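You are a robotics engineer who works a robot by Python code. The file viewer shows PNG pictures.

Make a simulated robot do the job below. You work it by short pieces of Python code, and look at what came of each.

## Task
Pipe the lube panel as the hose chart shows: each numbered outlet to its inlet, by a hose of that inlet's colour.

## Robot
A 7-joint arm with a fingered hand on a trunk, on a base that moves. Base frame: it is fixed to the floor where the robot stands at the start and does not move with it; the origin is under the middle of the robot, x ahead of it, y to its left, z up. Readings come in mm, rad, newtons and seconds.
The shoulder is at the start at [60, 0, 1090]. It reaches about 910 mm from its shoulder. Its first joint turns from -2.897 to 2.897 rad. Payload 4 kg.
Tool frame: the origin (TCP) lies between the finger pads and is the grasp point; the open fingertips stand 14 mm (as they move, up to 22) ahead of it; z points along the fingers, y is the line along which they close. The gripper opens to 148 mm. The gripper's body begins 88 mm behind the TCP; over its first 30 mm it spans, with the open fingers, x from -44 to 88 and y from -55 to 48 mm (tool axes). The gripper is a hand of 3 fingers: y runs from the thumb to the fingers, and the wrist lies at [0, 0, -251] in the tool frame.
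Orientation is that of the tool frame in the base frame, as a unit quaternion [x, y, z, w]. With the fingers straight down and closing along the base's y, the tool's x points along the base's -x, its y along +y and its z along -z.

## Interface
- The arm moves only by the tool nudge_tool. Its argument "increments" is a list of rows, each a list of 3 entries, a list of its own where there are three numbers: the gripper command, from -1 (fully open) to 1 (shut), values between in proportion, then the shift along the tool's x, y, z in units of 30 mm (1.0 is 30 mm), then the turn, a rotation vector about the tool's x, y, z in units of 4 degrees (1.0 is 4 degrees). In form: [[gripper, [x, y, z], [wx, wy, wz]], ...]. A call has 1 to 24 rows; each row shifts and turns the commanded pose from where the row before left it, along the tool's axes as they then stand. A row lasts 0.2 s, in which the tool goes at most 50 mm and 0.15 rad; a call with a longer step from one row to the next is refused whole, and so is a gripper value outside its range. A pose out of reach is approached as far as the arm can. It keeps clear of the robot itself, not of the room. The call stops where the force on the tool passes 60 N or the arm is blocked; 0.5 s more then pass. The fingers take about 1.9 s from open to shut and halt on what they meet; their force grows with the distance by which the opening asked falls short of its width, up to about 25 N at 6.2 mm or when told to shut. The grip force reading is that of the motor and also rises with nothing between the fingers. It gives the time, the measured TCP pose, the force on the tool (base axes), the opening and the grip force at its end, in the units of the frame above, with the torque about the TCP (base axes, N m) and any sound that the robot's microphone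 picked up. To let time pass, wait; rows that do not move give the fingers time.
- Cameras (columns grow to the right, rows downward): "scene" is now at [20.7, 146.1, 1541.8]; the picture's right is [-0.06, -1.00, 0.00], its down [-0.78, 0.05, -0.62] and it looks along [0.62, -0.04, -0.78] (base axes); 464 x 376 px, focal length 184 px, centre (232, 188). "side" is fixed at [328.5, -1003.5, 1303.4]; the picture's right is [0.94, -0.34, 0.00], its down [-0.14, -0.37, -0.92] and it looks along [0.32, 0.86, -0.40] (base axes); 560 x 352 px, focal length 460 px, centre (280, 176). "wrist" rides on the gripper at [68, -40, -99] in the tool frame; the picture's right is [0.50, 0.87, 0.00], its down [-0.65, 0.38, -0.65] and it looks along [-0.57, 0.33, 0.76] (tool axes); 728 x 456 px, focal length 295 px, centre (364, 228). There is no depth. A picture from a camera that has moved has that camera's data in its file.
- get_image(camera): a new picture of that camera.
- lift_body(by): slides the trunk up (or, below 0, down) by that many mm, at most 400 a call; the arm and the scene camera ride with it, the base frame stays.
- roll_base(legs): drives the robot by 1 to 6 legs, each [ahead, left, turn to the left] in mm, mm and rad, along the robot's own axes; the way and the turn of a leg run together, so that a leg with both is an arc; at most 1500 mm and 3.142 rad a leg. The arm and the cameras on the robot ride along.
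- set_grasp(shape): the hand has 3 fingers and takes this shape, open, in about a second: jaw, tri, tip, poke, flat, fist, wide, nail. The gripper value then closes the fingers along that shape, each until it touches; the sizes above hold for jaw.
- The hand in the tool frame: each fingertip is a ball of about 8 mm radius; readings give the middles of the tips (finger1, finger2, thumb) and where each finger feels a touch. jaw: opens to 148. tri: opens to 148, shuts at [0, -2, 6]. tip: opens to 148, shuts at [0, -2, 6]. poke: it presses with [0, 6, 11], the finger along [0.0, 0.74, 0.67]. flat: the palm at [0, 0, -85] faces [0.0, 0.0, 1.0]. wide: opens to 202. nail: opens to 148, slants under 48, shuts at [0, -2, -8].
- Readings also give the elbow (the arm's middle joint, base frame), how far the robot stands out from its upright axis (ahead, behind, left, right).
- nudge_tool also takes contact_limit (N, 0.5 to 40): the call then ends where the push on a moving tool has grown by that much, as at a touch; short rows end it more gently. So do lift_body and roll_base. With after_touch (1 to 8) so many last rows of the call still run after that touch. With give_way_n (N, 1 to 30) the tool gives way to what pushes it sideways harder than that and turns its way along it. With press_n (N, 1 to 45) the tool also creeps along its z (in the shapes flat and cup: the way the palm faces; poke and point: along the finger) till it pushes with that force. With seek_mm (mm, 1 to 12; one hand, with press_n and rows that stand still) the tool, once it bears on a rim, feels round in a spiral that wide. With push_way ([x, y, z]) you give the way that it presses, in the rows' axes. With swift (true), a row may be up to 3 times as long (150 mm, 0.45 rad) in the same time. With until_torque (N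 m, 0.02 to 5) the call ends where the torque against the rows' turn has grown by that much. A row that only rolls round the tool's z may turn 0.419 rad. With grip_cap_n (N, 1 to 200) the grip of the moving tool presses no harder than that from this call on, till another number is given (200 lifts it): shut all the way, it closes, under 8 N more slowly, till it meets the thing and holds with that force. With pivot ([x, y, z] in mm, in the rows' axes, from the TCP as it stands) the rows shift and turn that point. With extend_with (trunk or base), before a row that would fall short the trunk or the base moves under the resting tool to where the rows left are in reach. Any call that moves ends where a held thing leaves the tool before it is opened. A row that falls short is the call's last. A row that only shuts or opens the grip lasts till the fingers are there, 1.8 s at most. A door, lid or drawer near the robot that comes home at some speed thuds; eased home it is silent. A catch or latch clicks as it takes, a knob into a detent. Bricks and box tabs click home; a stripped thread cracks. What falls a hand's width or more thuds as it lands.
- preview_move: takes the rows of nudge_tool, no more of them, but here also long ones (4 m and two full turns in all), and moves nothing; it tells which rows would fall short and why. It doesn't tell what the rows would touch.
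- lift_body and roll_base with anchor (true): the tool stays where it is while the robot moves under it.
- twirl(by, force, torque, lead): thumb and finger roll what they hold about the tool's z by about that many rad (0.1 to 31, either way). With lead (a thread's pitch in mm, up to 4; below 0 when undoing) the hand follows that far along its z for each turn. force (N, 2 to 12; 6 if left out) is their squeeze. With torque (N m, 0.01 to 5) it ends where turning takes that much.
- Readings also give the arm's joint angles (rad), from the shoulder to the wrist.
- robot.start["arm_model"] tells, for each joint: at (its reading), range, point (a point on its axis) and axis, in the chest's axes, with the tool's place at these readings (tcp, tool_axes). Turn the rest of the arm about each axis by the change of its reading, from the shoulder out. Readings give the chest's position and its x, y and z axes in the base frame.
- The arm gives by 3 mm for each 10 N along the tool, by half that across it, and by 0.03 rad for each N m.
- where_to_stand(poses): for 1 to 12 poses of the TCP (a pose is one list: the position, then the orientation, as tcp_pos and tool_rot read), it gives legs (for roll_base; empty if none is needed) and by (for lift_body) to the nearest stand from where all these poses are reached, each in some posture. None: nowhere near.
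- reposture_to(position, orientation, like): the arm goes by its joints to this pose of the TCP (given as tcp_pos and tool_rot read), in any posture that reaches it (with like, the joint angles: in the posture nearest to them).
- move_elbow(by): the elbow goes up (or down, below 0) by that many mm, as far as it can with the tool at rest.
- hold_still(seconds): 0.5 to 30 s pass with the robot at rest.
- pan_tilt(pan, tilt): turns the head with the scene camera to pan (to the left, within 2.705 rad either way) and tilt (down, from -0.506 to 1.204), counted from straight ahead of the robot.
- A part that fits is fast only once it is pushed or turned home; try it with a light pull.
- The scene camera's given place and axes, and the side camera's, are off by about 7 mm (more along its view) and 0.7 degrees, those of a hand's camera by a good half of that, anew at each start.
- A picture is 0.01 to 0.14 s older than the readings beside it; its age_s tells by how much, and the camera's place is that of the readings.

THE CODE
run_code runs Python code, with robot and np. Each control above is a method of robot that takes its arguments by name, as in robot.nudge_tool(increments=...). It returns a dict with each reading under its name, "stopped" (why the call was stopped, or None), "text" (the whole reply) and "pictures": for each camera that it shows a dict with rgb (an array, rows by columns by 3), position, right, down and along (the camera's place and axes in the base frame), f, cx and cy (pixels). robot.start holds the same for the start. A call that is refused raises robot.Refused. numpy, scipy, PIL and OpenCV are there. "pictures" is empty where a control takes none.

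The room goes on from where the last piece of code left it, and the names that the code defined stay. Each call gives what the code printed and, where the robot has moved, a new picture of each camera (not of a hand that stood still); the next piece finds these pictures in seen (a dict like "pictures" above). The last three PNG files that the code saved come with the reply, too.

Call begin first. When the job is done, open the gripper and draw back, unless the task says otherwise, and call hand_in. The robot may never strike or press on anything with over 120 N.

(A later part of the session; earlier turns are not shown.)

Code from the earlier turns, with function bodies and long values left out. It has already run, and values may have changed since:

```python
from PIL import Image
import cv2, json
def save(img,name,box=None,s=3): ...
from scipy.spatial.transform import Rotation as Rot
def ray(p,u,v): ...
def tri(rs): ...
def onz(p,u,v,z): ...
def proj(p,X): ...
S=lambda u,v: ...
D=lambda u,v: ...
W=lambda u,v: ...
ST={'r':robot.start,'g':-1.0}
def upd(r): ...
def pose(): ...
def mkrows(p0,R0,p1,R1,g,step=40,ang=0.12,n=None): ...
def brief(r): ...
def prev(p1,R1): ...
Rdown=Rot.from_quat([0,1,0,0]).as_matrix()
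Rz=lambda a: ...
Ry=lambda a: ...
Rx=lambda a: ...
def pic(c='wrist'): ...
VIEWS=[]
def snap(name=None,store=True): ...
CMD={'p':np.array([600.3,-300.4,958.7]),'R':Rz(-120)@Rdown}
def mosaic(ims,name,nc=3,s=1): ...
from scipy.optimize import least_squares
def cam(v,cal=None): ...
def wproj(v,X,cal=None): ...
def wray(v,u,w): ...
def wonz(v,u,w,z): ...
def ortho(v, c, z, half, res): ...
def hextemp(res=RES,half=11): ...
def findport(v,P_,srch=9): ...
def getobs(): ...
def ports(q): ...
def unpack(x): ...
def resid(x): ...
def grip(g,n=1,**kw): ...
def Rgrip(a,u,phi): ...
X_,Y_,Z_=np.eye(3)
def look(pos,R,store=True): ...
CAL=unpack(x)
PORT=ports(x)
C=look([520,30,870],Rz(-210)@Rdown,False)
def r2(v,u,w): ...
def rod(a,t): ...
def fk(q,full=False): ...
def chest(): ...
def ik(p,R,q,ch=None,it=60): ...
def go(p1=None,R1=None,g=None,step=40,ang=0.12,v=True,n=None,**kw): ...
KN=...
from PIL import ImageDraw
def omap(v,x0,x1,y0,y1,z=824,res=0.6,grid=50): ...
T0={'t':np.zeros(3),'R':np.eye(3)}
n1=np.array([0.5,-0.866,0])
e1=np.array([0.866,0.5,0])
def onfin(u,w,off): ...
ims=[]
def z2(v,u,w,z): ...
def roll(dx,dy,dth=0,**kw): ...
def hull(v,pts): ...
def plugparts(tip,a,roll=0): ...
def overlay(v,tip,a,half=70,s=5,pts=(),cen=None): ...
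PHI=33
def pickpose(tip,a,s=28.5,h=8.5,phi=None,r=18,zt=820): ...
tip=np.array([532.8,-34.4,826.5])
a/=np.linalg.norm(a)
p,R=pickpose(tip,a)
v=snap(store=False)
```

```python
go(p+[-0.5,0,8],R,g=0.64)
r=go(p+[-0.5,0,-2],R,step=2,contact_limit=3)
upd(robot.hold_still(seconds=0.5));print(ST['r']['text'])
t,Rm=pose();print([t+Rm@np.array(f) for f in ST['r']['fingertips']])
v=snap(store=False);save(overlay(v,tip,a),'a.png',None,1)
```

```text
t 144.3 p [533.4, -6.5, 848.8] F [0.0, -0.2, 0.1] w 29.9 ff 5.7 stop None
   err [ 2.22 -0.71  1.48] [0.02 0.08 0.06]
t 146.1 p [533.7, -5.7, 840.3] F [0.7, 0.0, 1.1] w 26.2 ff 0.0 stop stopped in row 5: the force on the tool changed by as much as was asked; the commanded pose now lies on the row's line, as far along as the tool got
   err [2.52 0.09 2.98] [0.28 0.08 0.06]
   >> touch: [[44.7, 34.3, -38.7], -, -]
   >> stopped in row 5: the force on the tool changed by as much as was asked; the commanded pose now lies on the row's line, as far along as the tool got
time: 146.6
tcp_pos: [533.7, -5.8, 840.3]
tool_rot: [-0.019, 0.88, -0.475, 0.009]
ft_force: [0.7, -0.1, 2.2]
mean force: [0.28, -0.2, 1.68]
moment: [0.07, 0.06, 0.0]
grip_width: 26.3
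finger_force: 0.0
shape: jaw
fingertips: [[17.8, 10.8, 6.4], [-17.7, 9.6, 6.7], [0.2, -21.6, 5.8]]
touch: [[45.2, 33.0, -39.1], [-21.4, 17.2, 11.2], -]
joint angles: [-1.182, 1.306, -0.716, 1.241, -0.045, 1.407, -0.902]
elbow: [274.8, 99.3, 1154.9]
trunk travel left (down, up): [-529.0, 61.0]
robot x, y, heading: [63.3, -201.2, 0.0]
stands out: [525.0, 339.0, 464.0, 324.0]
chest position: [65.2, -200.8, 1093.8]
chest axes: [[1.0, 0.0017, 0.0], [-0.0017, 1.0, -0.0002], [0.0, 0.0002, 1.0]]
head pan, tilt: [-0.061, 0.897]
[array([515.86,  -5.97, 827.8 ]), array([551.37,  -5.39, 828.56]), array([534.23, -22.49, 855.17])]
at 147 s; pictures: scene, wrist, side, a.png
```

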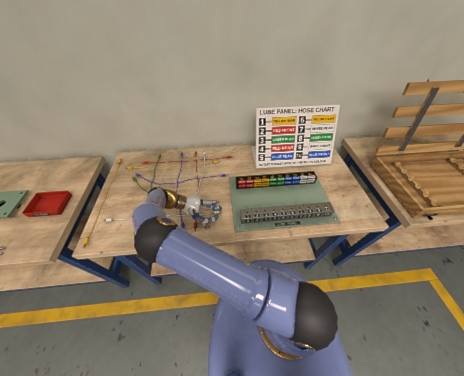

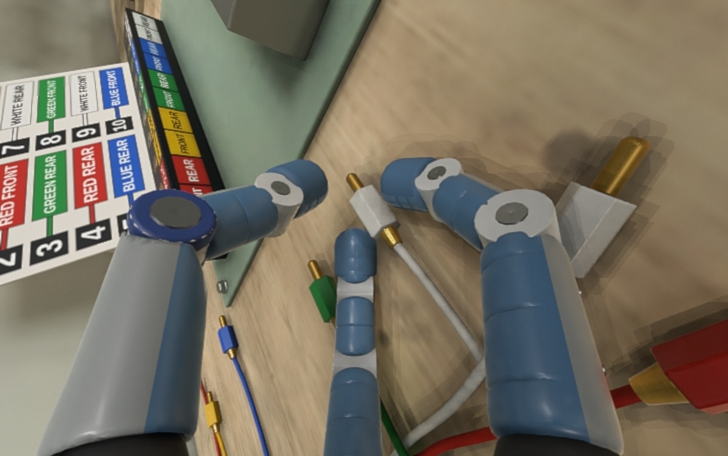

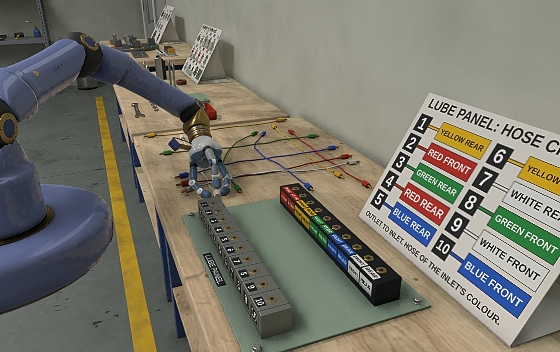

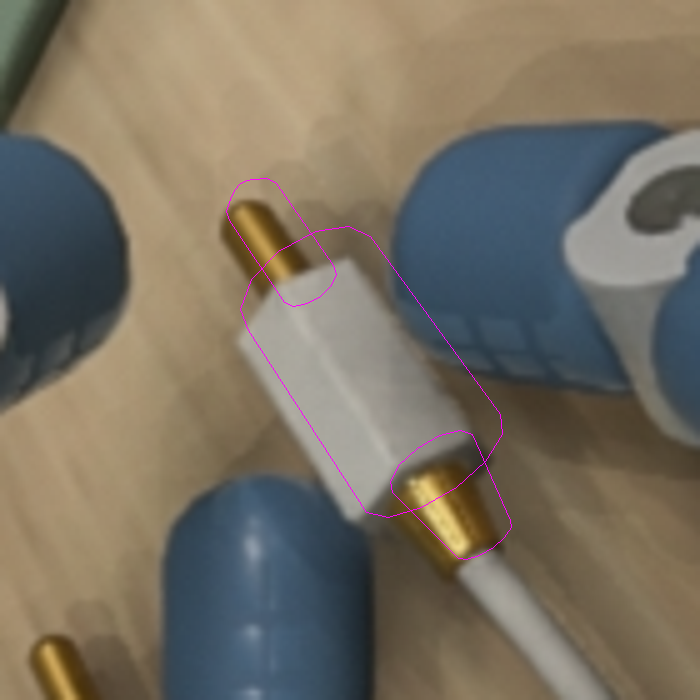

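```python
def tips():
    r=ST['r'];print('w',r['grip_width'],'ff',r['finger_force'],'tips',r['fingertips'],'touch',r.get('touch'),'F',r.get('mean force',r['ft_force']))
ims=[]
for g in (0.72,0.78,0.84):
    grip(g,3,grip_cap_n=10);tips();v=snap(store=False);ims.append(v['rgb'][120:300,270:450])
grip(1,3);tips();v=snap(store=False);ims.append(v['rgb'][120:300,270:450])
mosaic(ims,'a.png',4,2.2)
```

```text
w 19.9 ff 0.1 tips [[16.1, 10.2, 5.5], [-17.5, 9.7, 6.0], [-0.5, -17.7, 5.9]] touch None F [-0.02, -0.04, 0.72]
w 15.9 ff 0.1 tips [[13.6, 8.8, 6.7], [-15.4, 10.6, 7.4], [0.1, -16.4, 5.5]] touch [None, [-12.9, 14.8, 10.3], None] F [0.05, -0.16, 0.15]
w 11.2 ff 0.1 tips [[12.0, 7.0, 6.7], [-12.3, 6.8, 5.2], [0.1, -13.9, 5.6]] touch [[6.2, 10.9, 7.5], [-6.9, 9.2, 8.3], None] F [0.17, 0.14, 0.49]
w 5.7 ff 9.8 tips [[10.1, 4.2, 5.4], [-10.7, 4.1, 4.9], [-0.7, -2.6, 3.4]] touch [[5.3, 4.8, 8.9], [-6.1, 6.9, 10.4], None] F [-0.16, 0.04, 1.03]
at 154 s; pictures: scene, wrist, side, a.png
```

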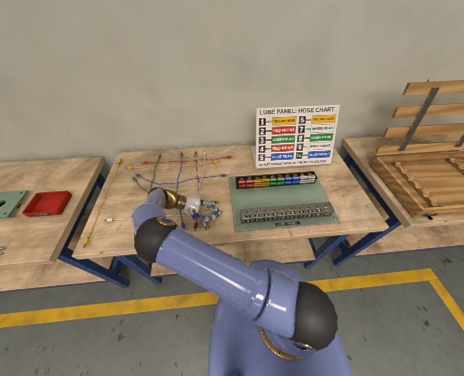

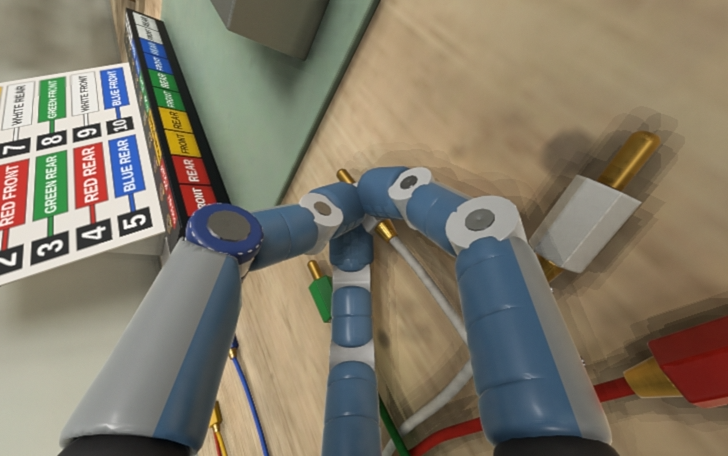

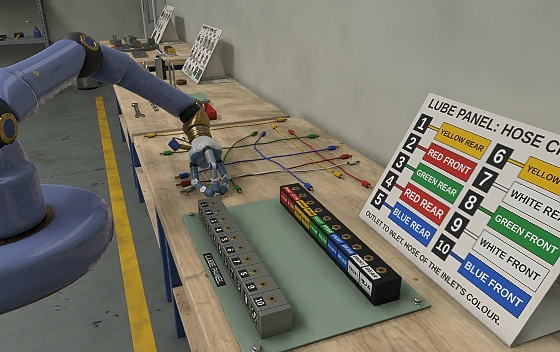

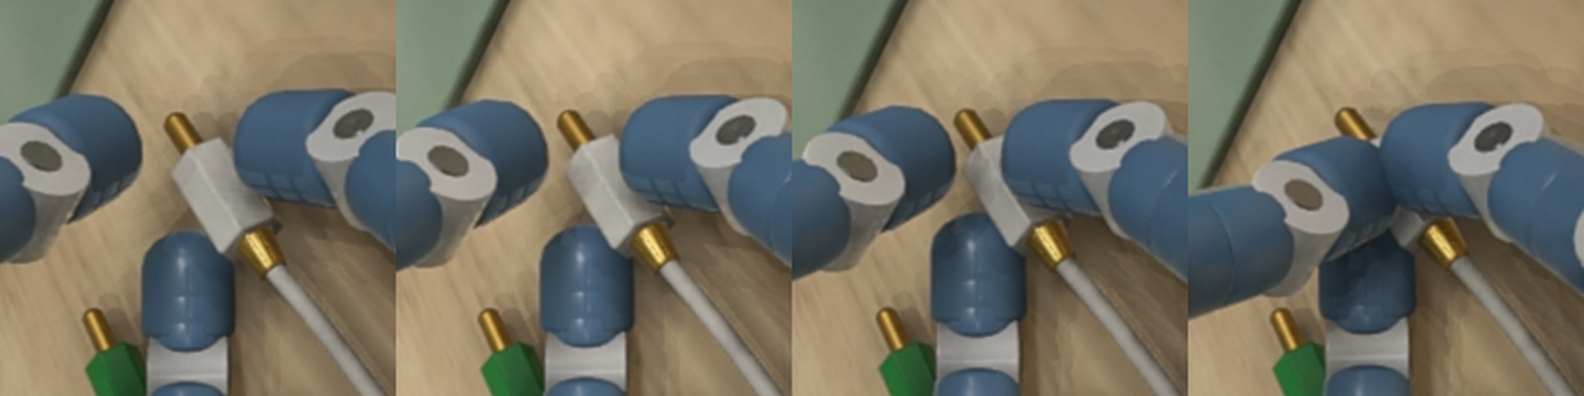

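```python
def sync(): CMD['p'],CMD['R']=pose()
def rel(d,g=None,n=1,**kw):
    kw.setdefault('v',False);return go(CMD['p']+np.array(d,float),None,g=g,n=n,**kw)
def tipsw():
    t,Rm=pose();return np.array([t+Rm@np.array(f) for f in ST['r']['fingertips']])
grip(0.72,3);tips()
rel([0,0,-2.0],n=2);upd(robot.hold_still(seconds=0.5));tips();print(tipsw())
ims=[]
for g,dz in ((0.77,-1.0),(0.82,-1.0),(0.87,-0.7),(1,0)):
    rel([0,0,dz],g=g,n=2);grip(g,3);tips();print(tipsw()[:,2]);v=snap(store=False);ims.append(v['rgb'][120:300,270:450])
mosaic(ims,'a.png',4,2.2)
```

```text
w 20.5 ff 0.0 tips [[16.4, 9.3, 5.5], [-15.7, 8.6, 6.7], [0.3, -18.1, 5.9]] touch None F [-0.04, 0.06, 0.05]
w 22.0 ff 0.0 tips [[16.0, 8.0, 5.0], [-15.7, 8.6, 6.7], [0.3, -18.1, 5.9]] touch [[43.8, 34.2, -38.6], [-19.6, 15.5, 11.8], None] F [0.26, 0.35, 1.67]
[[516.18  -5.54 830.82]
 [547.89  -5.39 829.29]
 [532.52 -19.93 852.13]]
w 18.1 ff 0.0 tips [[14.9, 7.3, 5.9], [-14.9, 8.3, 6.0], [0.0, -16.2, 5.8]] touch [[16.1, 14.7, 11.5], [-16.8, 15.3, 9.3], None] F [-0.5, -0.3, 4.15]
[830.5  829.54 850.22]
w 14.1 ff 0.0 tips [[13.9, 6.8, 6.5], [-14.2, 6.9, 6.3], [0.4, -14.8, 5.8]] touch [[12.9, 11.5, 9.9], [-11.7, 10.9, 8.8], None] F [0.28, -0.18, 4.45]
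[828.86 828.89 847.38]
w 12.7 ff 10.3 tips [[9.3, 2.1, 3.8], [-11.6, 2.3, 4.6], [0.1, -6.8, 2.5]] touch [[5.3, 2.7, 7.8], [-6.0, 3.9, 8.8], None] F [0.02, 0.44, 0.13]
[832.76 832.17 840.93]
w 12.7 ff 10.4 tips [[9.3, 2.1, 3.8], [-11.6, 2.3, 4.6], [0.1, -6.8, 2.5]] touch [[6.3, 3.5, 7.8], [-5.8, 4.5, 7.8], None] F [0.05, 0.24, 0.12]
[832.76 832.17 840.93]
at 164 s; pictures: scene, wrist, side, a.png
```

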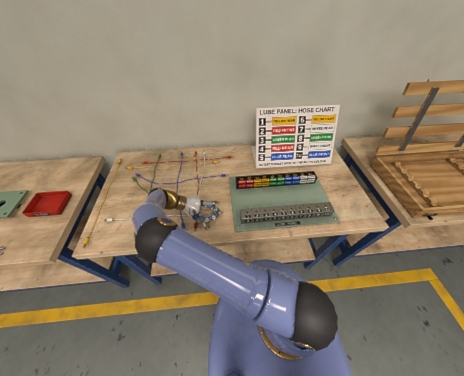

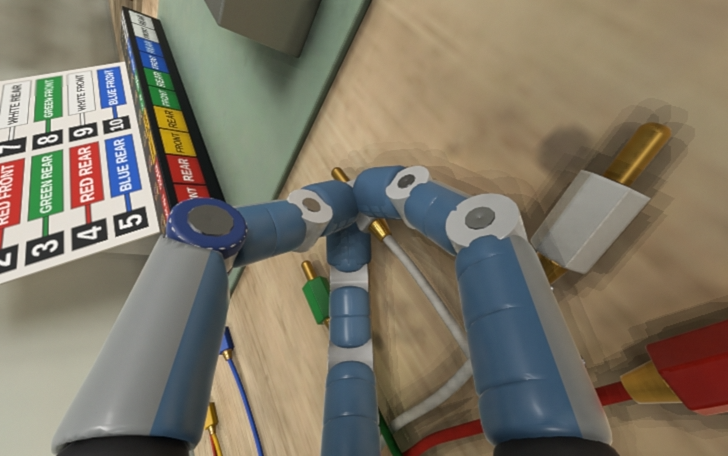

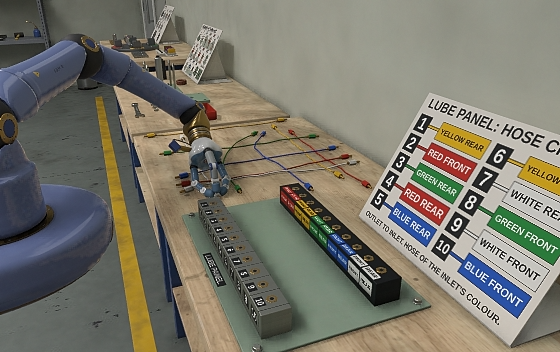

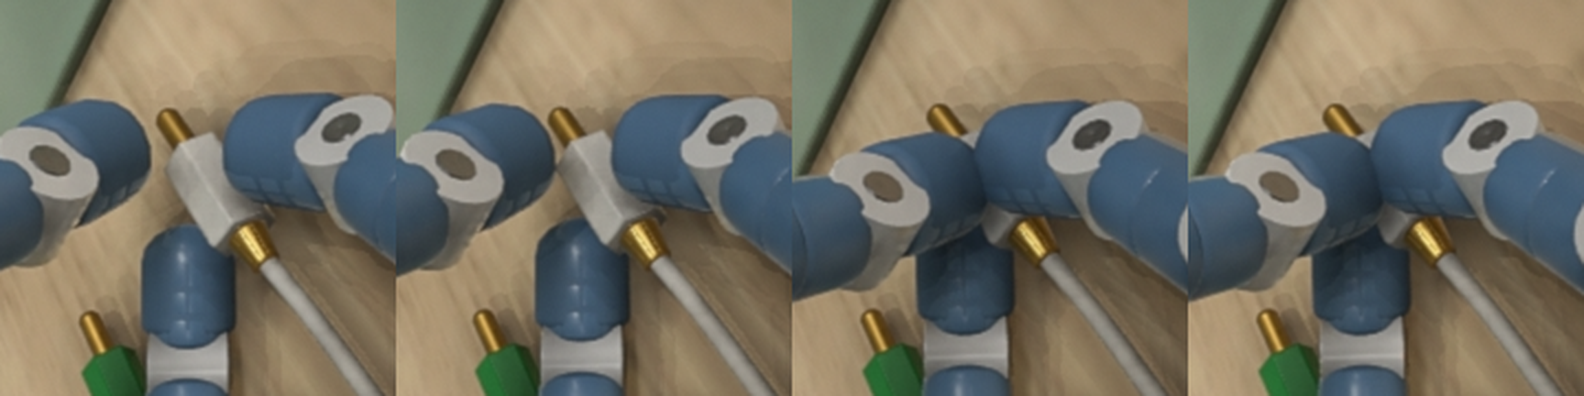

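```python
ims=[]
for i in range(3):
    r=rel([0,0,5],n=2);tips();v=snap(store=False);ims.append(v['rgb'][120:300,270:450])
mosaic(ims,'a.png',4,2.2)
```

```text
w 12.7 ff 10.0 tips [[9.3, 2.1, 3.8], [-11.6, 2.3, 4.6], [0.1, -6.8, 2.5]] touch [[6.5, 2.9, 8.1], [-6.3, 4.4, 8.1], None] F [-1.0, 0.9, -0.2]
w 12.1 ff 9.9 tips [[9.3, 2.1, 3.8], [-9.1, 2.7, 4.6], [0.1, -6.8, 2.5]] touch [[6.2, 3.0, 7.9], [-6.5, 3.8, 8.2], None] F [0.0, 0.7, -0.5]
w 12.1 ff 9.7 tips [[9.3, 2.1, 3.8], [-9.1, 2.7, 4.6], [0.1, -6.8, 2.5]] touch [[6.3, 3.0, 8.2], [-6.0, 4.4, 8.7], None] F [-0.6, 0.0, -0.5]
at 166 s; pictures: scene, wrist, side, a.png
```

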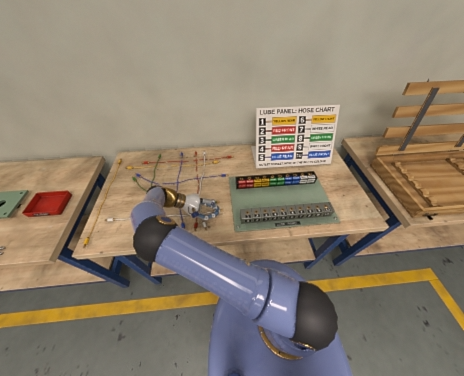

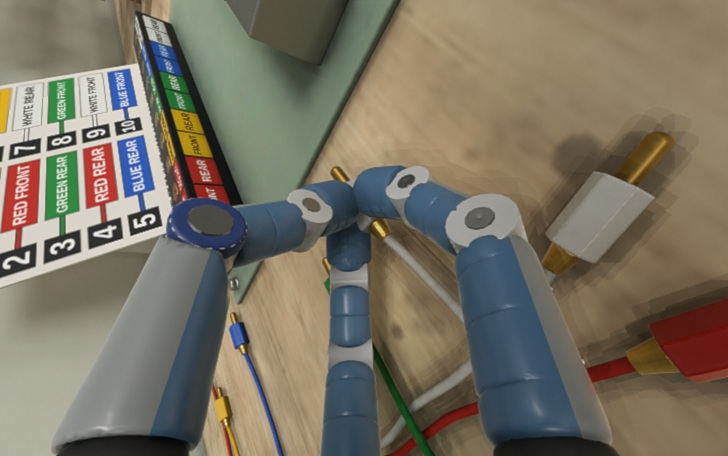

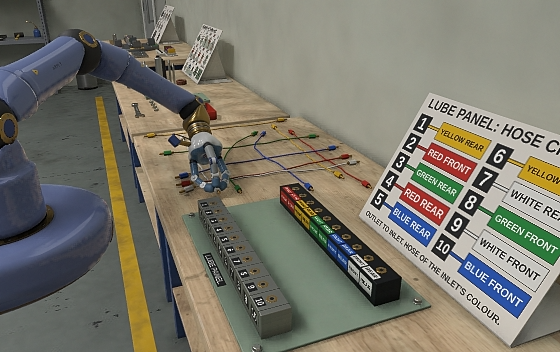

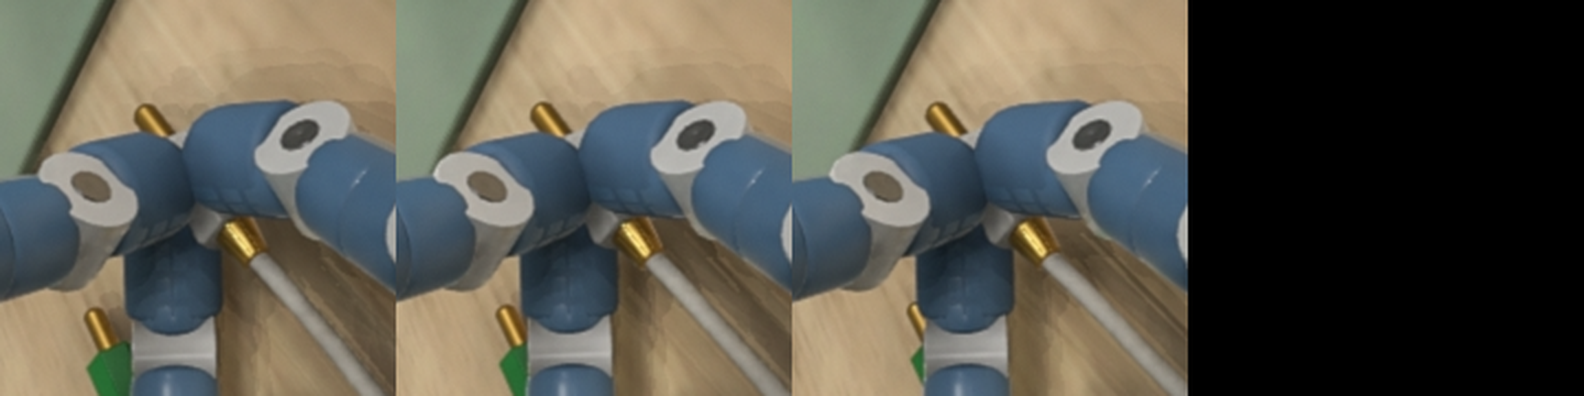

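```python
def wpic(): return snap(store=False)
v0=wpic()
go([565,-60,862],step=10,v=False);tips()
go([595,-160,880],step=15,v=False);tips()
upd(robot.pan_tilt(pan=0.35,tilt=0.95))
v=wpic();mosaic([v0['rgb'][120:300,270:450],v['rgb'][120:300,270:450]],'a.png',4,2.2)
```

```text
w 12.1 ff 9.9 tips [[9.3, 2.1, 3.8], [-9.1, 2.7, 4.6], [0.1, -6.8, 2.5]] touch [[6.0, 3.5, 8.4], [-5.7, 3.9, 8.4], None] F [0.0, -0.1, 0.2]
w 12.1 ff 10.1 tips [[9.3, 2.1, 3.8], [-9.1, 2.7, 4.6], [0.1, -6.8, 2.5]] touch [[5.2, 3.1, 8.2], [-6.4, 3.7, 8.1], None] F [0.8, 1.0, -0.1]
at 172 s; pictures: scene, wrist, side, a.png
```

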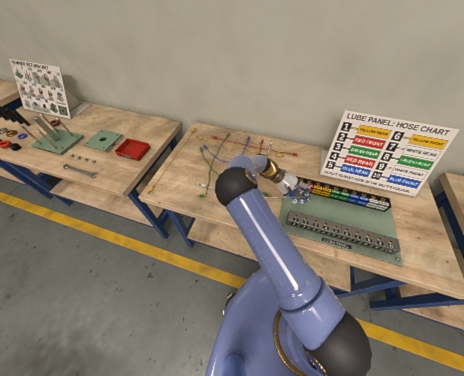

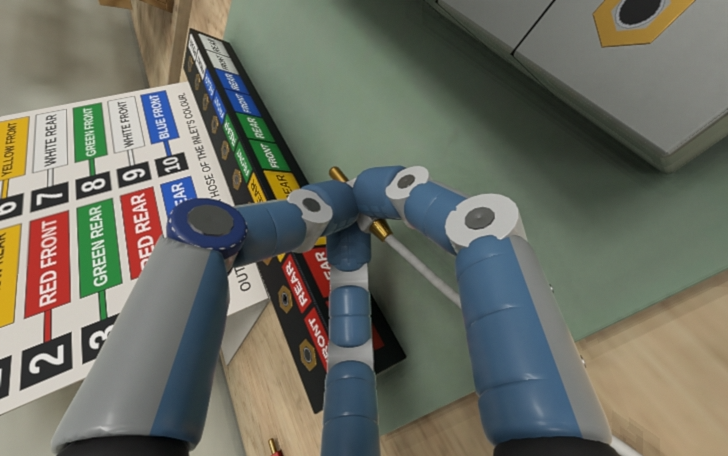

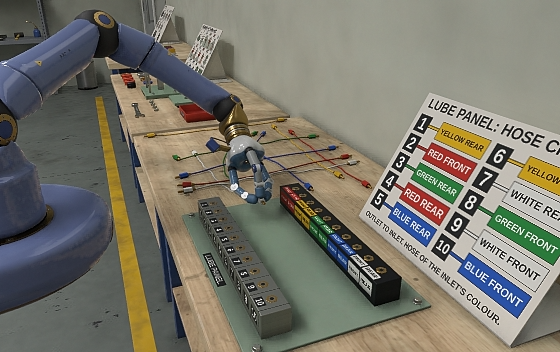

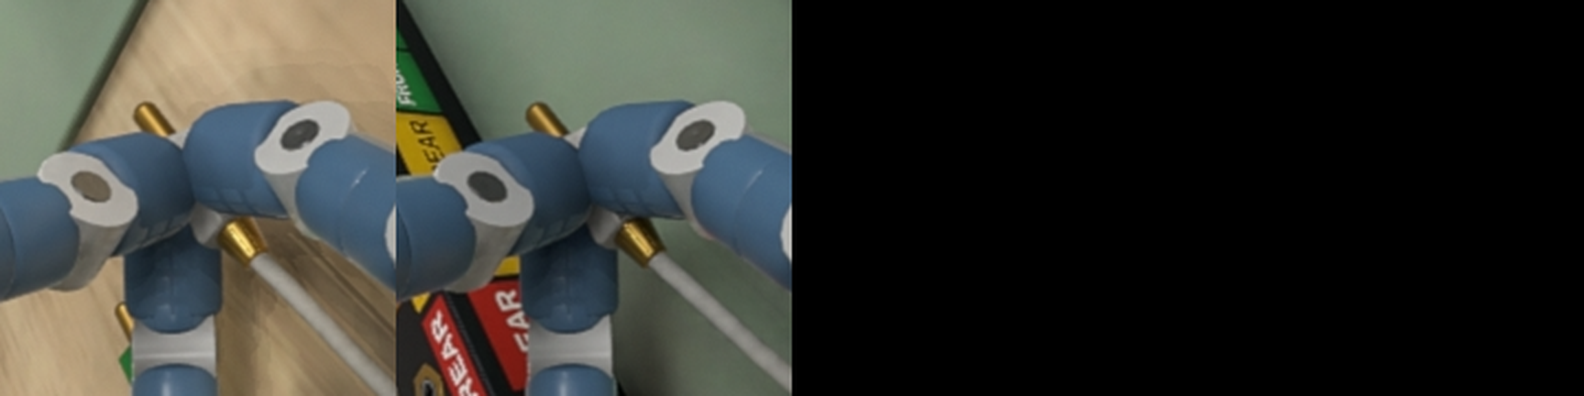

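```python
def sidecrop(): return pic('side')['rgb'][100:260,110:390]
ims=[]
for P_ in ([600,-260,890],[600,-340,895],[600,-420,900]):
    go(P_,step=12,v=False);tips();ims.append(sidecrop())
mosaic(ims,'a.png',2,2.5)
```

```text
w 12.1 ff 10.6 tips [[9.3, 2.1, 3.8], [-9.1, 2.7, 4.6], [0.1, -6.8, 2.5]] touch [[6.0, 2.5, 8.1], [-5.8, 3.8, 8.1], None] F [0.2, 0.6, 0.3]
w 12.1 ff 9.8 tips [[9.3, 2.1, 3.8], [-9.1, 2.7, 4.6], [0.1, -6.8, 2.5]] touch [[6.3, 2.8, 8.6], [-6.0, 3.8, 7.5], None] F [-0.1, 0.1, -0.3]
w 12.1 ff 10.3 tips [[9.3, 2.1, 3.8], [-9.1, 2.7, 4.6], [0.1, -6.8, 2.5]] touch [[5.7, 2.9, 7.8], [-5.4, 4.3, 7.8], None] F [0.7, -0.3, 0.1]
at 178 s; pictures: scene, wrist, side, a.png
```

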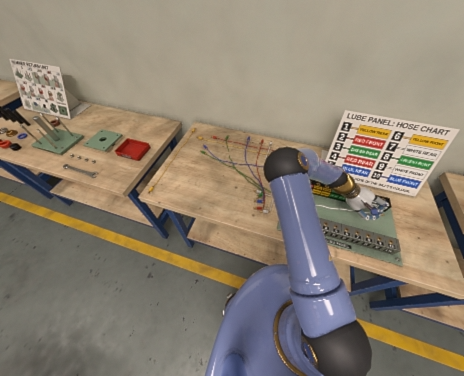

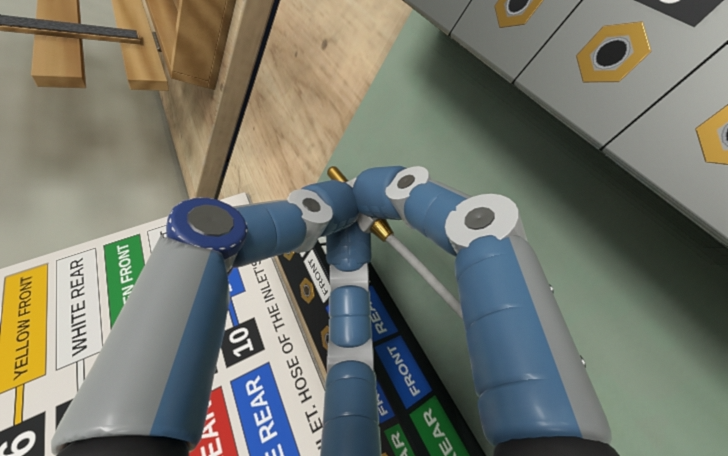

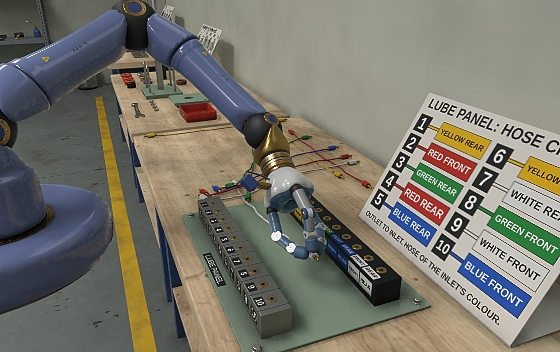

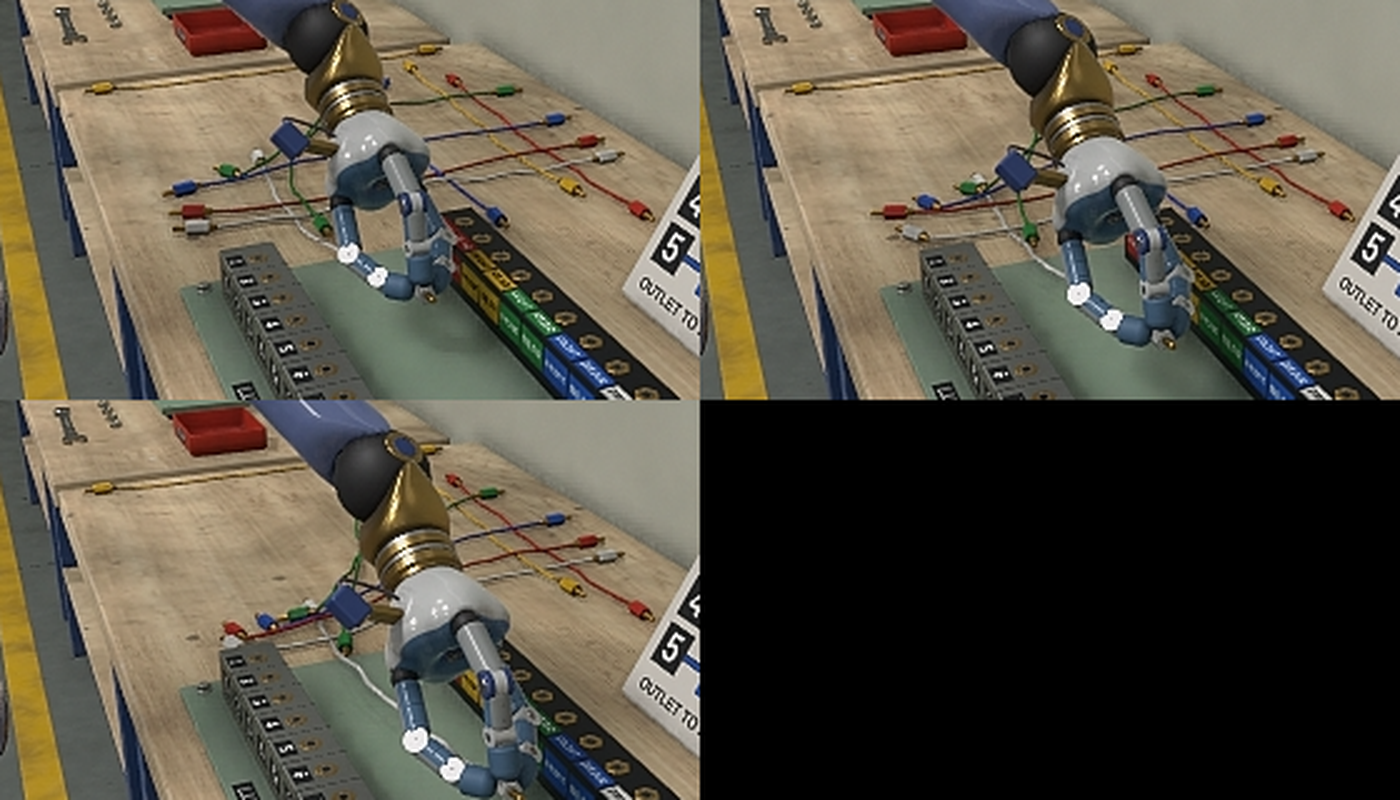

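```python
def toolview(v): return {'rgb':v['rgb'],'t':np.zeros(3),'R':np.eye(3)}
v=toolview(wpic())
a_t=np.array([0,-np.sin(np.radians(33)),np.cos(np.radians(33))])
tip_t=np.array([0,8,6])+a_t*28.5
save(overlay(v,tip_t,a_t,half=50,s=8),'a.png',None,1)
print(wproj(v,tip_t-22*a_t))
```

```text
[363.92 205.09]
at 178 s; pictures: a.png
```

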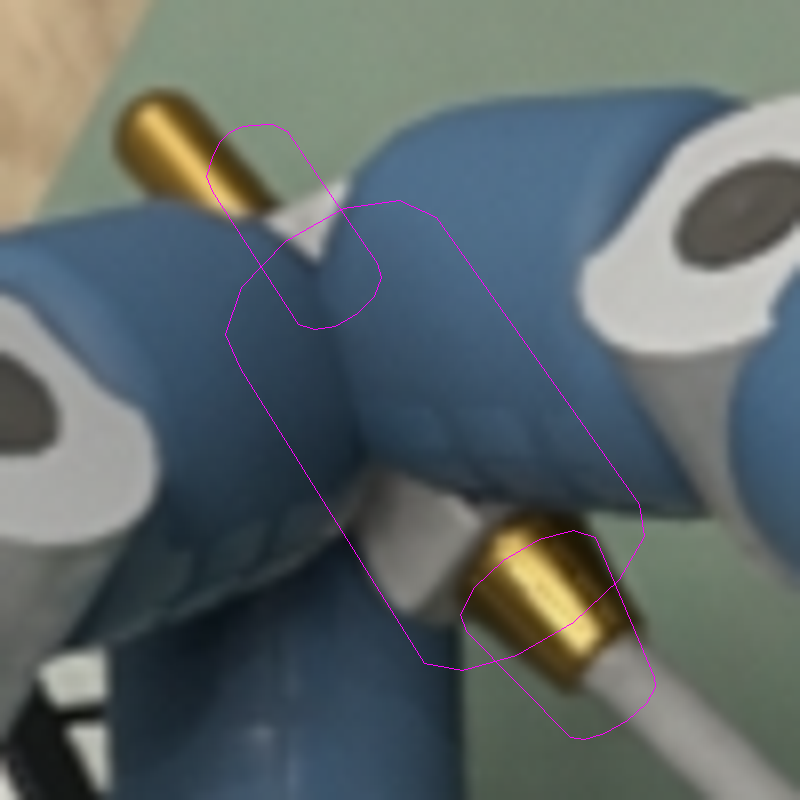

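```python
def onx(u,w,x=0):
    o,d=wray(T0,u,w);return o+d*(x-o[0])/d[0]
cv=lambda u,w:(313+u/8-0.5,155+w/8-0.5)
for xx in (-1,0,1):
    p1=onx(*cv(158,135),xx);p2=onx(*cv(607,652),xx);d=p1-p2;print(p1,p2,np.linalg.norm(d),np.degrees(np.arctan2(-d[1],d[2])))
p1=onx(*cv(158,135));p2=onx(*cv(607,652));a_t=(p1-p2)/np.linalg.norm(p1-p2);tip_t=p1+2.9*a_t
save(overlay(v,tip_t,a_t,half=50,s=8),'a.png',None,1)
```

```text
[ -1.   -12.36  28.42] [-1.   17.22 -1.32] 41.94281662343501 44.842188349351645
[  0.   -12.69  26.61] [ 0.   16.46 -2.7 ] 41.33543495588035 44.84218834935165
[  1.   -13.01  24.81] [ 1.   15.71 -4.07] 40.728053288325675 44.84218834935167
at 178 s; pictures: a.png
```

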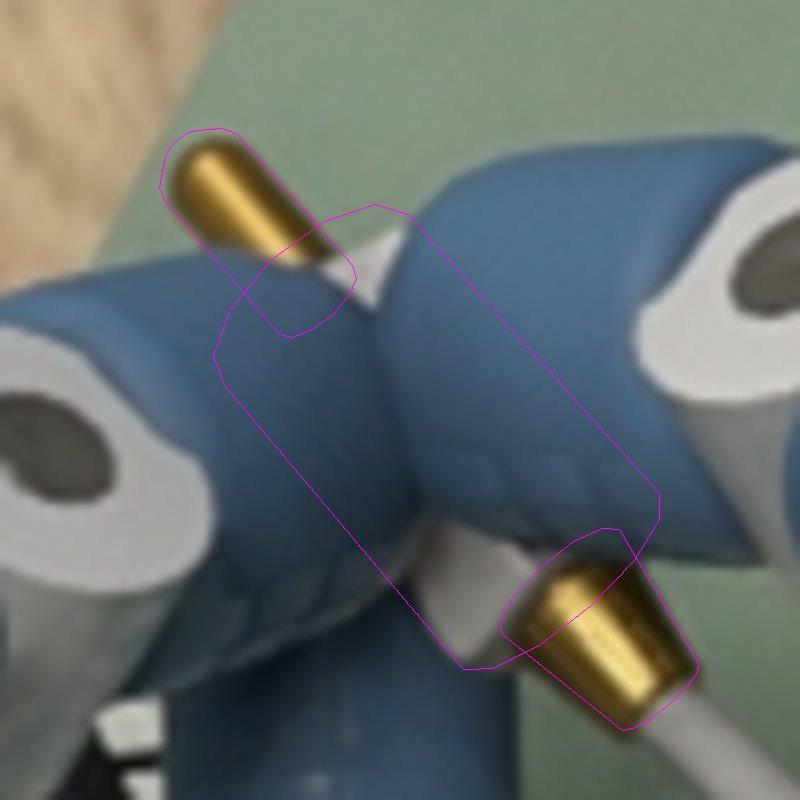

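```python
def Rins(a_t,u,a=-Z_):
    a_t=np.array(a_t)/np.linalg.norm(a_t);ut=-Y_-a_t*(-Y_@a_t);ut/=np.linalg.norm(ut)
    a=np.array(a,float);a/=np.linalg.norm(a);u=np.array(u,float);u=u-a*(u@a);u/=np.linalg.norm(u)
    return np.c_[a,u,np.cross(a,u)]@np.c_[a_t,ut,np.cross(a_t,ut)].T
def tipgo(X,R=None,**kw):
    R=CMD['R'] if R is None else R
    return go(np.array(X,float)-R@tip_t,R,**kw)
go([580,-370,930],v=False)
R=Rins(a_t,-Y_)
tipgo(PORT[6]+[0,0,45],R,ang=0.08);tips()
tipgo(PORT[6]+[0,0,12],R,step=10);upd(robot.hold_still(seconds=0.5));tips()
vw=wpic();t,Rm=pose()
o1=overlay(vw,t+Rm@tip_t,Rm@a_t,half=60,s=6,pts=[PORT[6],PORT[6]+[0,0,12]])
sp=pic('side');u=proj(sp,PORT[6]+[0,0,30]).astype(int)
o2=np.array(Image.fromarray(sp['rgb']).crop((u[0]-60,u[1]-70,u[0]+60,u[1]+50)).resize((720,720),Image.BICUBIC))
mosaic([o1,o2],'a.png',2,1)
```

```text
t 185.1 p [504.5, -376.3, 947.5] F [1.1, 0.3, 0.0] w 12.1 ff 10.5 stop None
   err [-1.22  0.9   1.48] [-0.43 -0.11 -0.04]
   >> touch: [[4.9, 1.6, 7.2], [-6.0, 3.9, 9.4], -]
w 12.1 ff 10.5 tips [[9.1, 2.5, 4.4], [-9.1, 2.7, 4.6], [0.1, -6.8, 2.5]] touch [[4.9, 1.6, 7.2], [-6.0, 3.9, 9.4], None] F [1.1, 0.3, 0.0]
t 186.7 p [503.6, -376.5, 913.9] F [0.2, -0.9, 0.0] w 12.1 ff 9.9 stop None
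   err [-2.12  0.7   0.88] [-0.43 -0.11 -0.04]
   >> touch: [[4.4, 2.3, 6.9], [-6.5, 3.8, 9.9], -]
w 12.1 ff 9.6 tips [[9.1, 2.5, 4.4], [-9.1, 2.7, 4.6], [0.1, -6.8, 2.5]] touch [[5.3, 1.9, 6.9], [-5.8, 3.9, 9.9], None] F [-0.08, -0.21, -0.35]
at 187 s; pictures: scene, wrist, side, a.png
```

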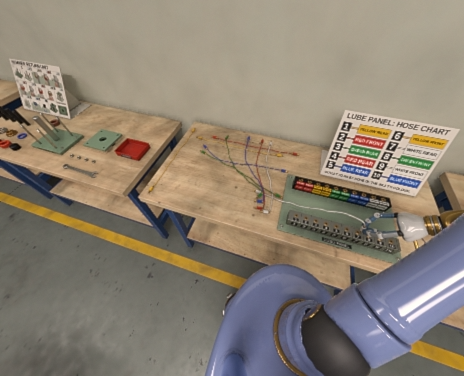

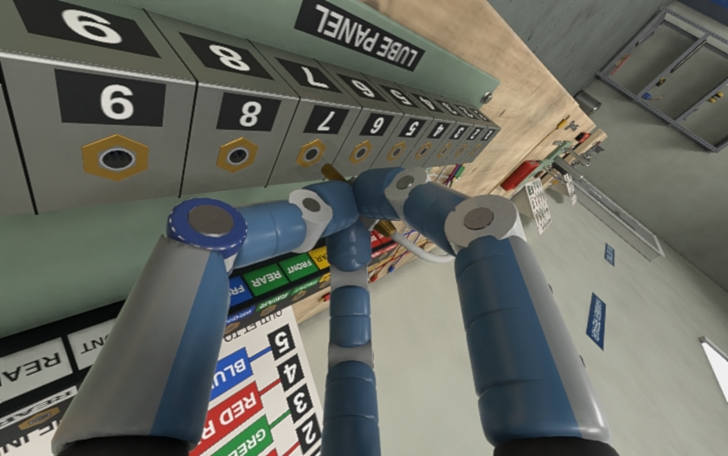

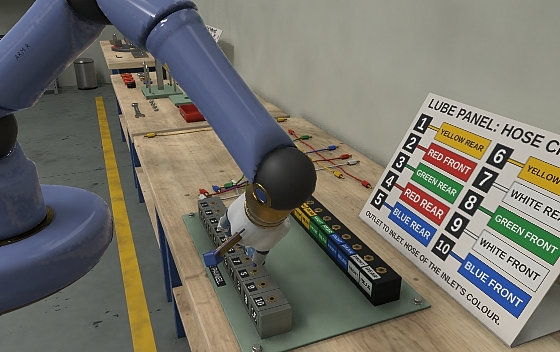

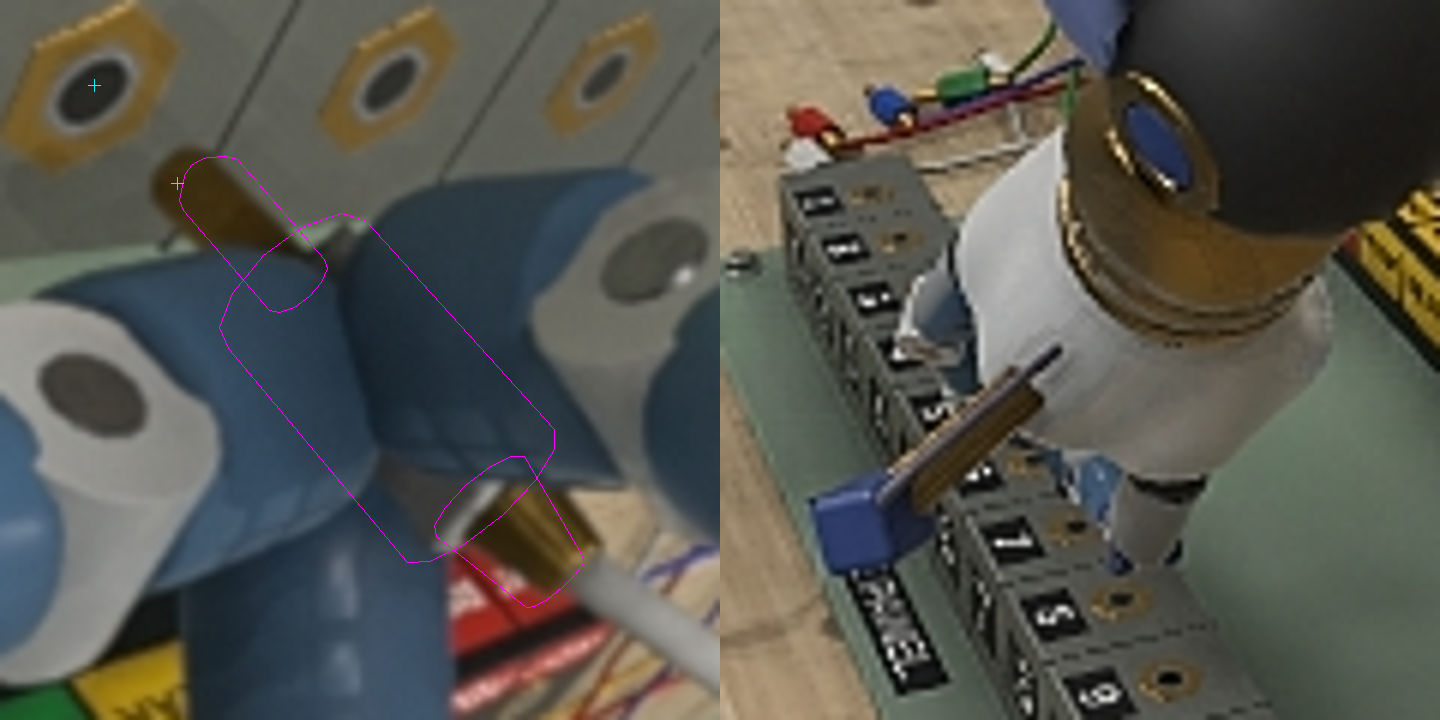

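```python
def hand_crop(v=None,tip=None,a=None,pts=(),s=6):
    # fixed crop: u 290..410, w 135..255
    v=v or wpic();I=Image.fromarray(v['rgb']).crop((290,135,410,255)).resize((120*s,120*s),Image.BICUBIC);d=ImageDraw.Draw(I)
    f=lambda uv:tuple(((np.array(uv)-[290,135]+0.5)*s).tolist())
    if tip is not None:
        for k,P_ in plugparts(np.array(tip,float),a).items():
            if k in('pin','fer'):
                h=[f(x) for x in hull(T0,P_)];d.line(h+h[:1],fill=(255,0,255))
    for X in pts:
        u=f(wproj(v,X));d.line([u[0]-6,u[1],u[0]+6,u[1]],fill=(0,255,255));d.line([u[0],u[1]-6,u[0],u[1]+6],fill=(0,255,255))
    return np.array(I)
hc=lambda u,w,s=6:(290+u/s-0.5,135+w/s-0.5)
c=wproj(T0,tip_t-22*a_t);u0,w0=int(c[0])-60,int(c[1])-60
cv=lambda u,w:(u0+u/6-0.5,w0+w/6-0.5)
p1=onx(*cv(187,182));p2=onx(*cv(578,562));d=p1-p2;print(p1,p2,np.linalg.norm(d),np.degrees(np.arctan2(-d[1],d[2])))
a_t=d/np.linalg.norm(d);tip_t=p1+2.9*a_t
R=Rins(a_t,-Y_)
tipgo(PORT[6]+[0,0,5],R,step=5,v=False);upd(robot.hold_still(seconds=0.5))
o1=hand_crop(None,tip_t,a_t,[PORT[6]])
tipgo(PORT[6]+[0,0,-4],R,step=1.5,contact_limit=2);upd(robot.hold_still(seconds=0.5));tips()
t,Rm=pose();print('tip',t+Rm@tip_t-PORT[6])
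o2=hand_crop(None,tip_t,a_t,[PORT[6]])
mosaic([o1,o2],'a.png',2,1)
```

```text
[  0.   -15.56  26.46] [ 0.   18.55  0.96] 42.59571802869586 53.2229213723255
t 190.4 p [504.7, -378.6, 898.9] F [0.7, 0.4, 0.8] w 12.0 ff 10.1 stop None
   err [-1.02  0.7   1.39] [-0.5 -0.2 -0.1]
   >> touch: [[4.8, 1.3, 7.0], [-6.1, 4.3, 10.5], -]
w 12.0 ff 10.0 tips [[9.1, 2.5, 4.4], [-9.9, 3.6, 3.9], [0.1, -6.8, 2.5]] touch [[5.5, 3.0, 7.0], [-5.8, 3.9, 9.8], None] F [0.28, 0.07, 1.02]
tip [-0.89  0.33 -2.71]
at 191 s; pictures: scene, wrist, side, a.png
```

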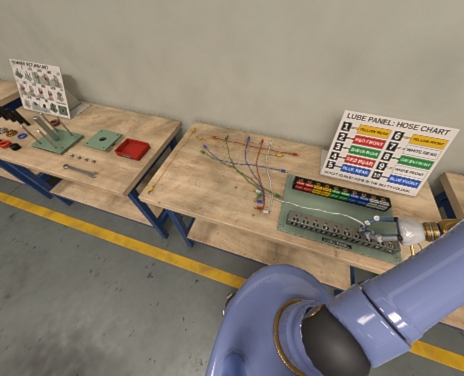

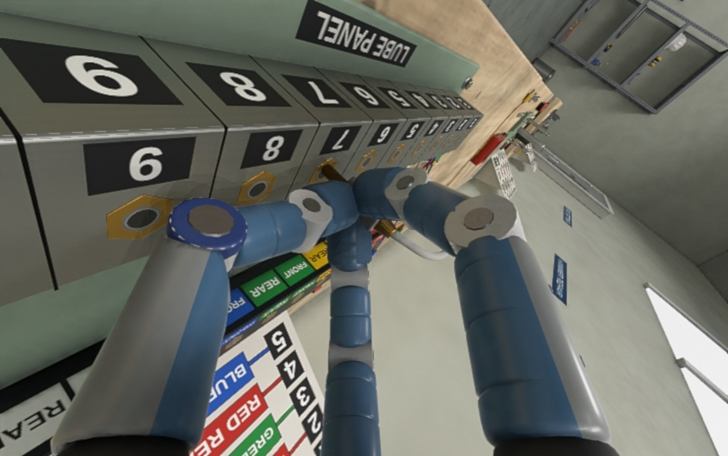

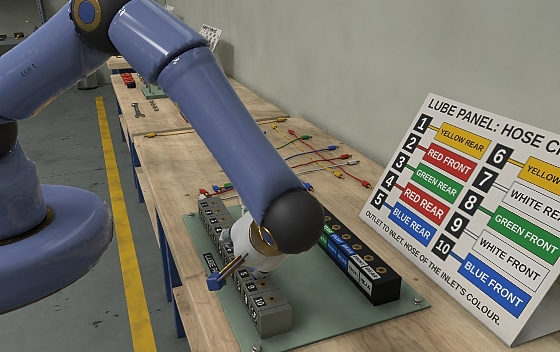

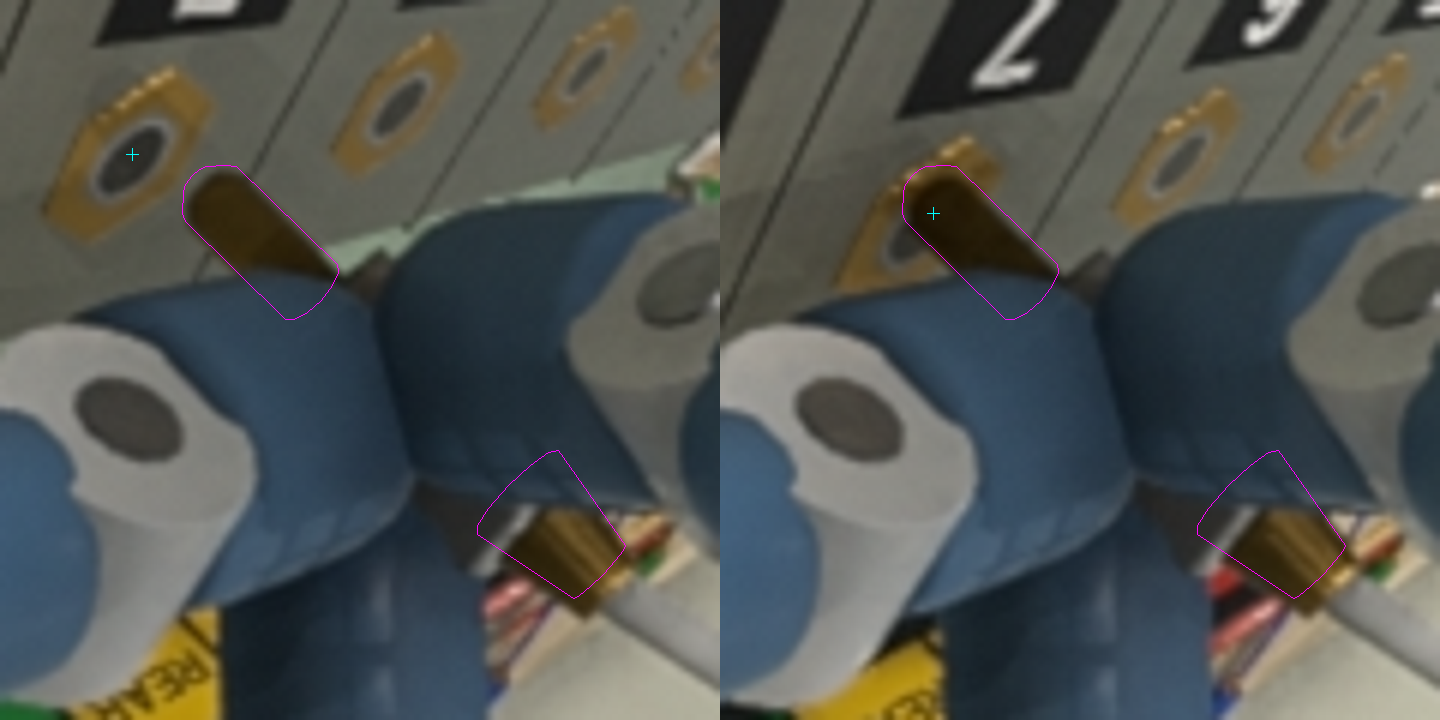

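```python
def refine(v,ks=None,thr=0.8,verbose=True):
    ob=[]
    for k in (range(20) if ks is None else ks):
        o,Rc=cam(v);d=PORT[k]-o
        if d@Rc[:,2]<20 or np.linalg.norm(d)>260:continue
        uv=wproj(v,PORT[k])
        if not(15<uv[0]<713 and 15<uv[1]<441):continue
        X,s=findport(v,PORT[k],7)
        if s>thr: ob.append((k,wproj(v,X),s))
    if not ob: 
        print('no ports');return v
    def mk(x): return {'rgb':v['rgb'],'t':v['t']+x[:3],'R':Rot.from_rotvec(x[3:]*0.003).as_matrix()@v['R']}
    f=lambda x:np.r_[np.concatenate([(wproj(mk(x),PORT[k])-uv)/0.3 for k,uv,s in ob]),x[:3]/1.2,x[3:]]
    s=least_squares(f,np.zeros(6),loss='soft_l1')
    if verbose:print('refine',[k for k,_,_ in ob],s.x,'res',np.abs(s.fun[:-6]).max()*0.3)
    return mk(s.x)
v=refine(wpic())
X=wonz(v,*hc(940-720,207),870.3+2.9);print('offset',X-PORT[6],'in tool',v['R'].T@(X-v['t']))
```

```text
refine [4, 5, 7, 8] [-0.98  0.56  0.02  0.79  0.06  1.3 ] res 0.5806801250797093
offset [-4.99 -4.35  2.9 ] in tool [  3.06 -16.65  20.6 ]
at 191 s; pictures: none, as the robot has not moved
```

```python
def solve_inhand(uv1,uv2,x0=-0.3,L=41.1):
    o,d1=wray(T0,*uv1);_,d2=wray(T0,*uv2)
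    def f(s):
        p1=o+d1*s[0];p2=o+d2*s[1];m=p1+(p2-p1)*26/41.1
        return [(np.linalg.norm(p1-p2)-L)/0.4,(m[0]-x0)/0.5,(p1[0]-p2[0])/5]
    s=least_squares(f,[140,125]).x;p1=o+d1*s[0];p2=o+d2*s[1];a=(p1-p2)/np.linalg.norm(p1-p2)
    print('tip',p1+2.9*a,'a',a,'phi',np.degrees(np.arctan2(-a[1],a[2])),'yaw',np.degrees(np.arcsin(a[0])),'L',np.linalg.norm(p1-p2))
    return p1+2.9*a,a
tt,aa=solve_inhand(hc(220,207),hc(605,592))
print(v['t']+v['R']@tt-PORT[6],v['R']@aa)
ims=[]
for i in range(2):
    rel([0,0,-1]);upd(robot.hold_still(seconds=0.6));tips();ims.append(hand_crop(None,tt,aa))
mosaic(ims,'a.png',2,1)
```

```text
tip [  1.82 -18.7   24.73] a [ 0.07 -0.85  0.52] phi 58.37487858985894 yaw 4.110980850475132 L 41.147089085775654
[-3.74 -2.3  -1.23] [-0.07 -0.1  -0.99]
w 12.0 ff 10.1 tips [[9.1, 2.5, 4.4], [-9.9, 3.6, 3.9], [-0.2, -6.3, 2.3]] touch [[4.7, 3.1, 6.1], [-5.9, 4.1, 9.7], None] F [-0.1, -0.16, 2.66]
w 12.0 ff 9.8 tips [[9.4, 2.4, 3.8], [-9.9, 3.6, 3.9], [-0.2, -6.3, 2.3]] touch [[5.2, 2.7, 7.9], [-5.4, 3.9, 7.5], None] F [0.0, 0.3, 3.57]
at 193 s; pictures: scene, wrist, side, a.png
```

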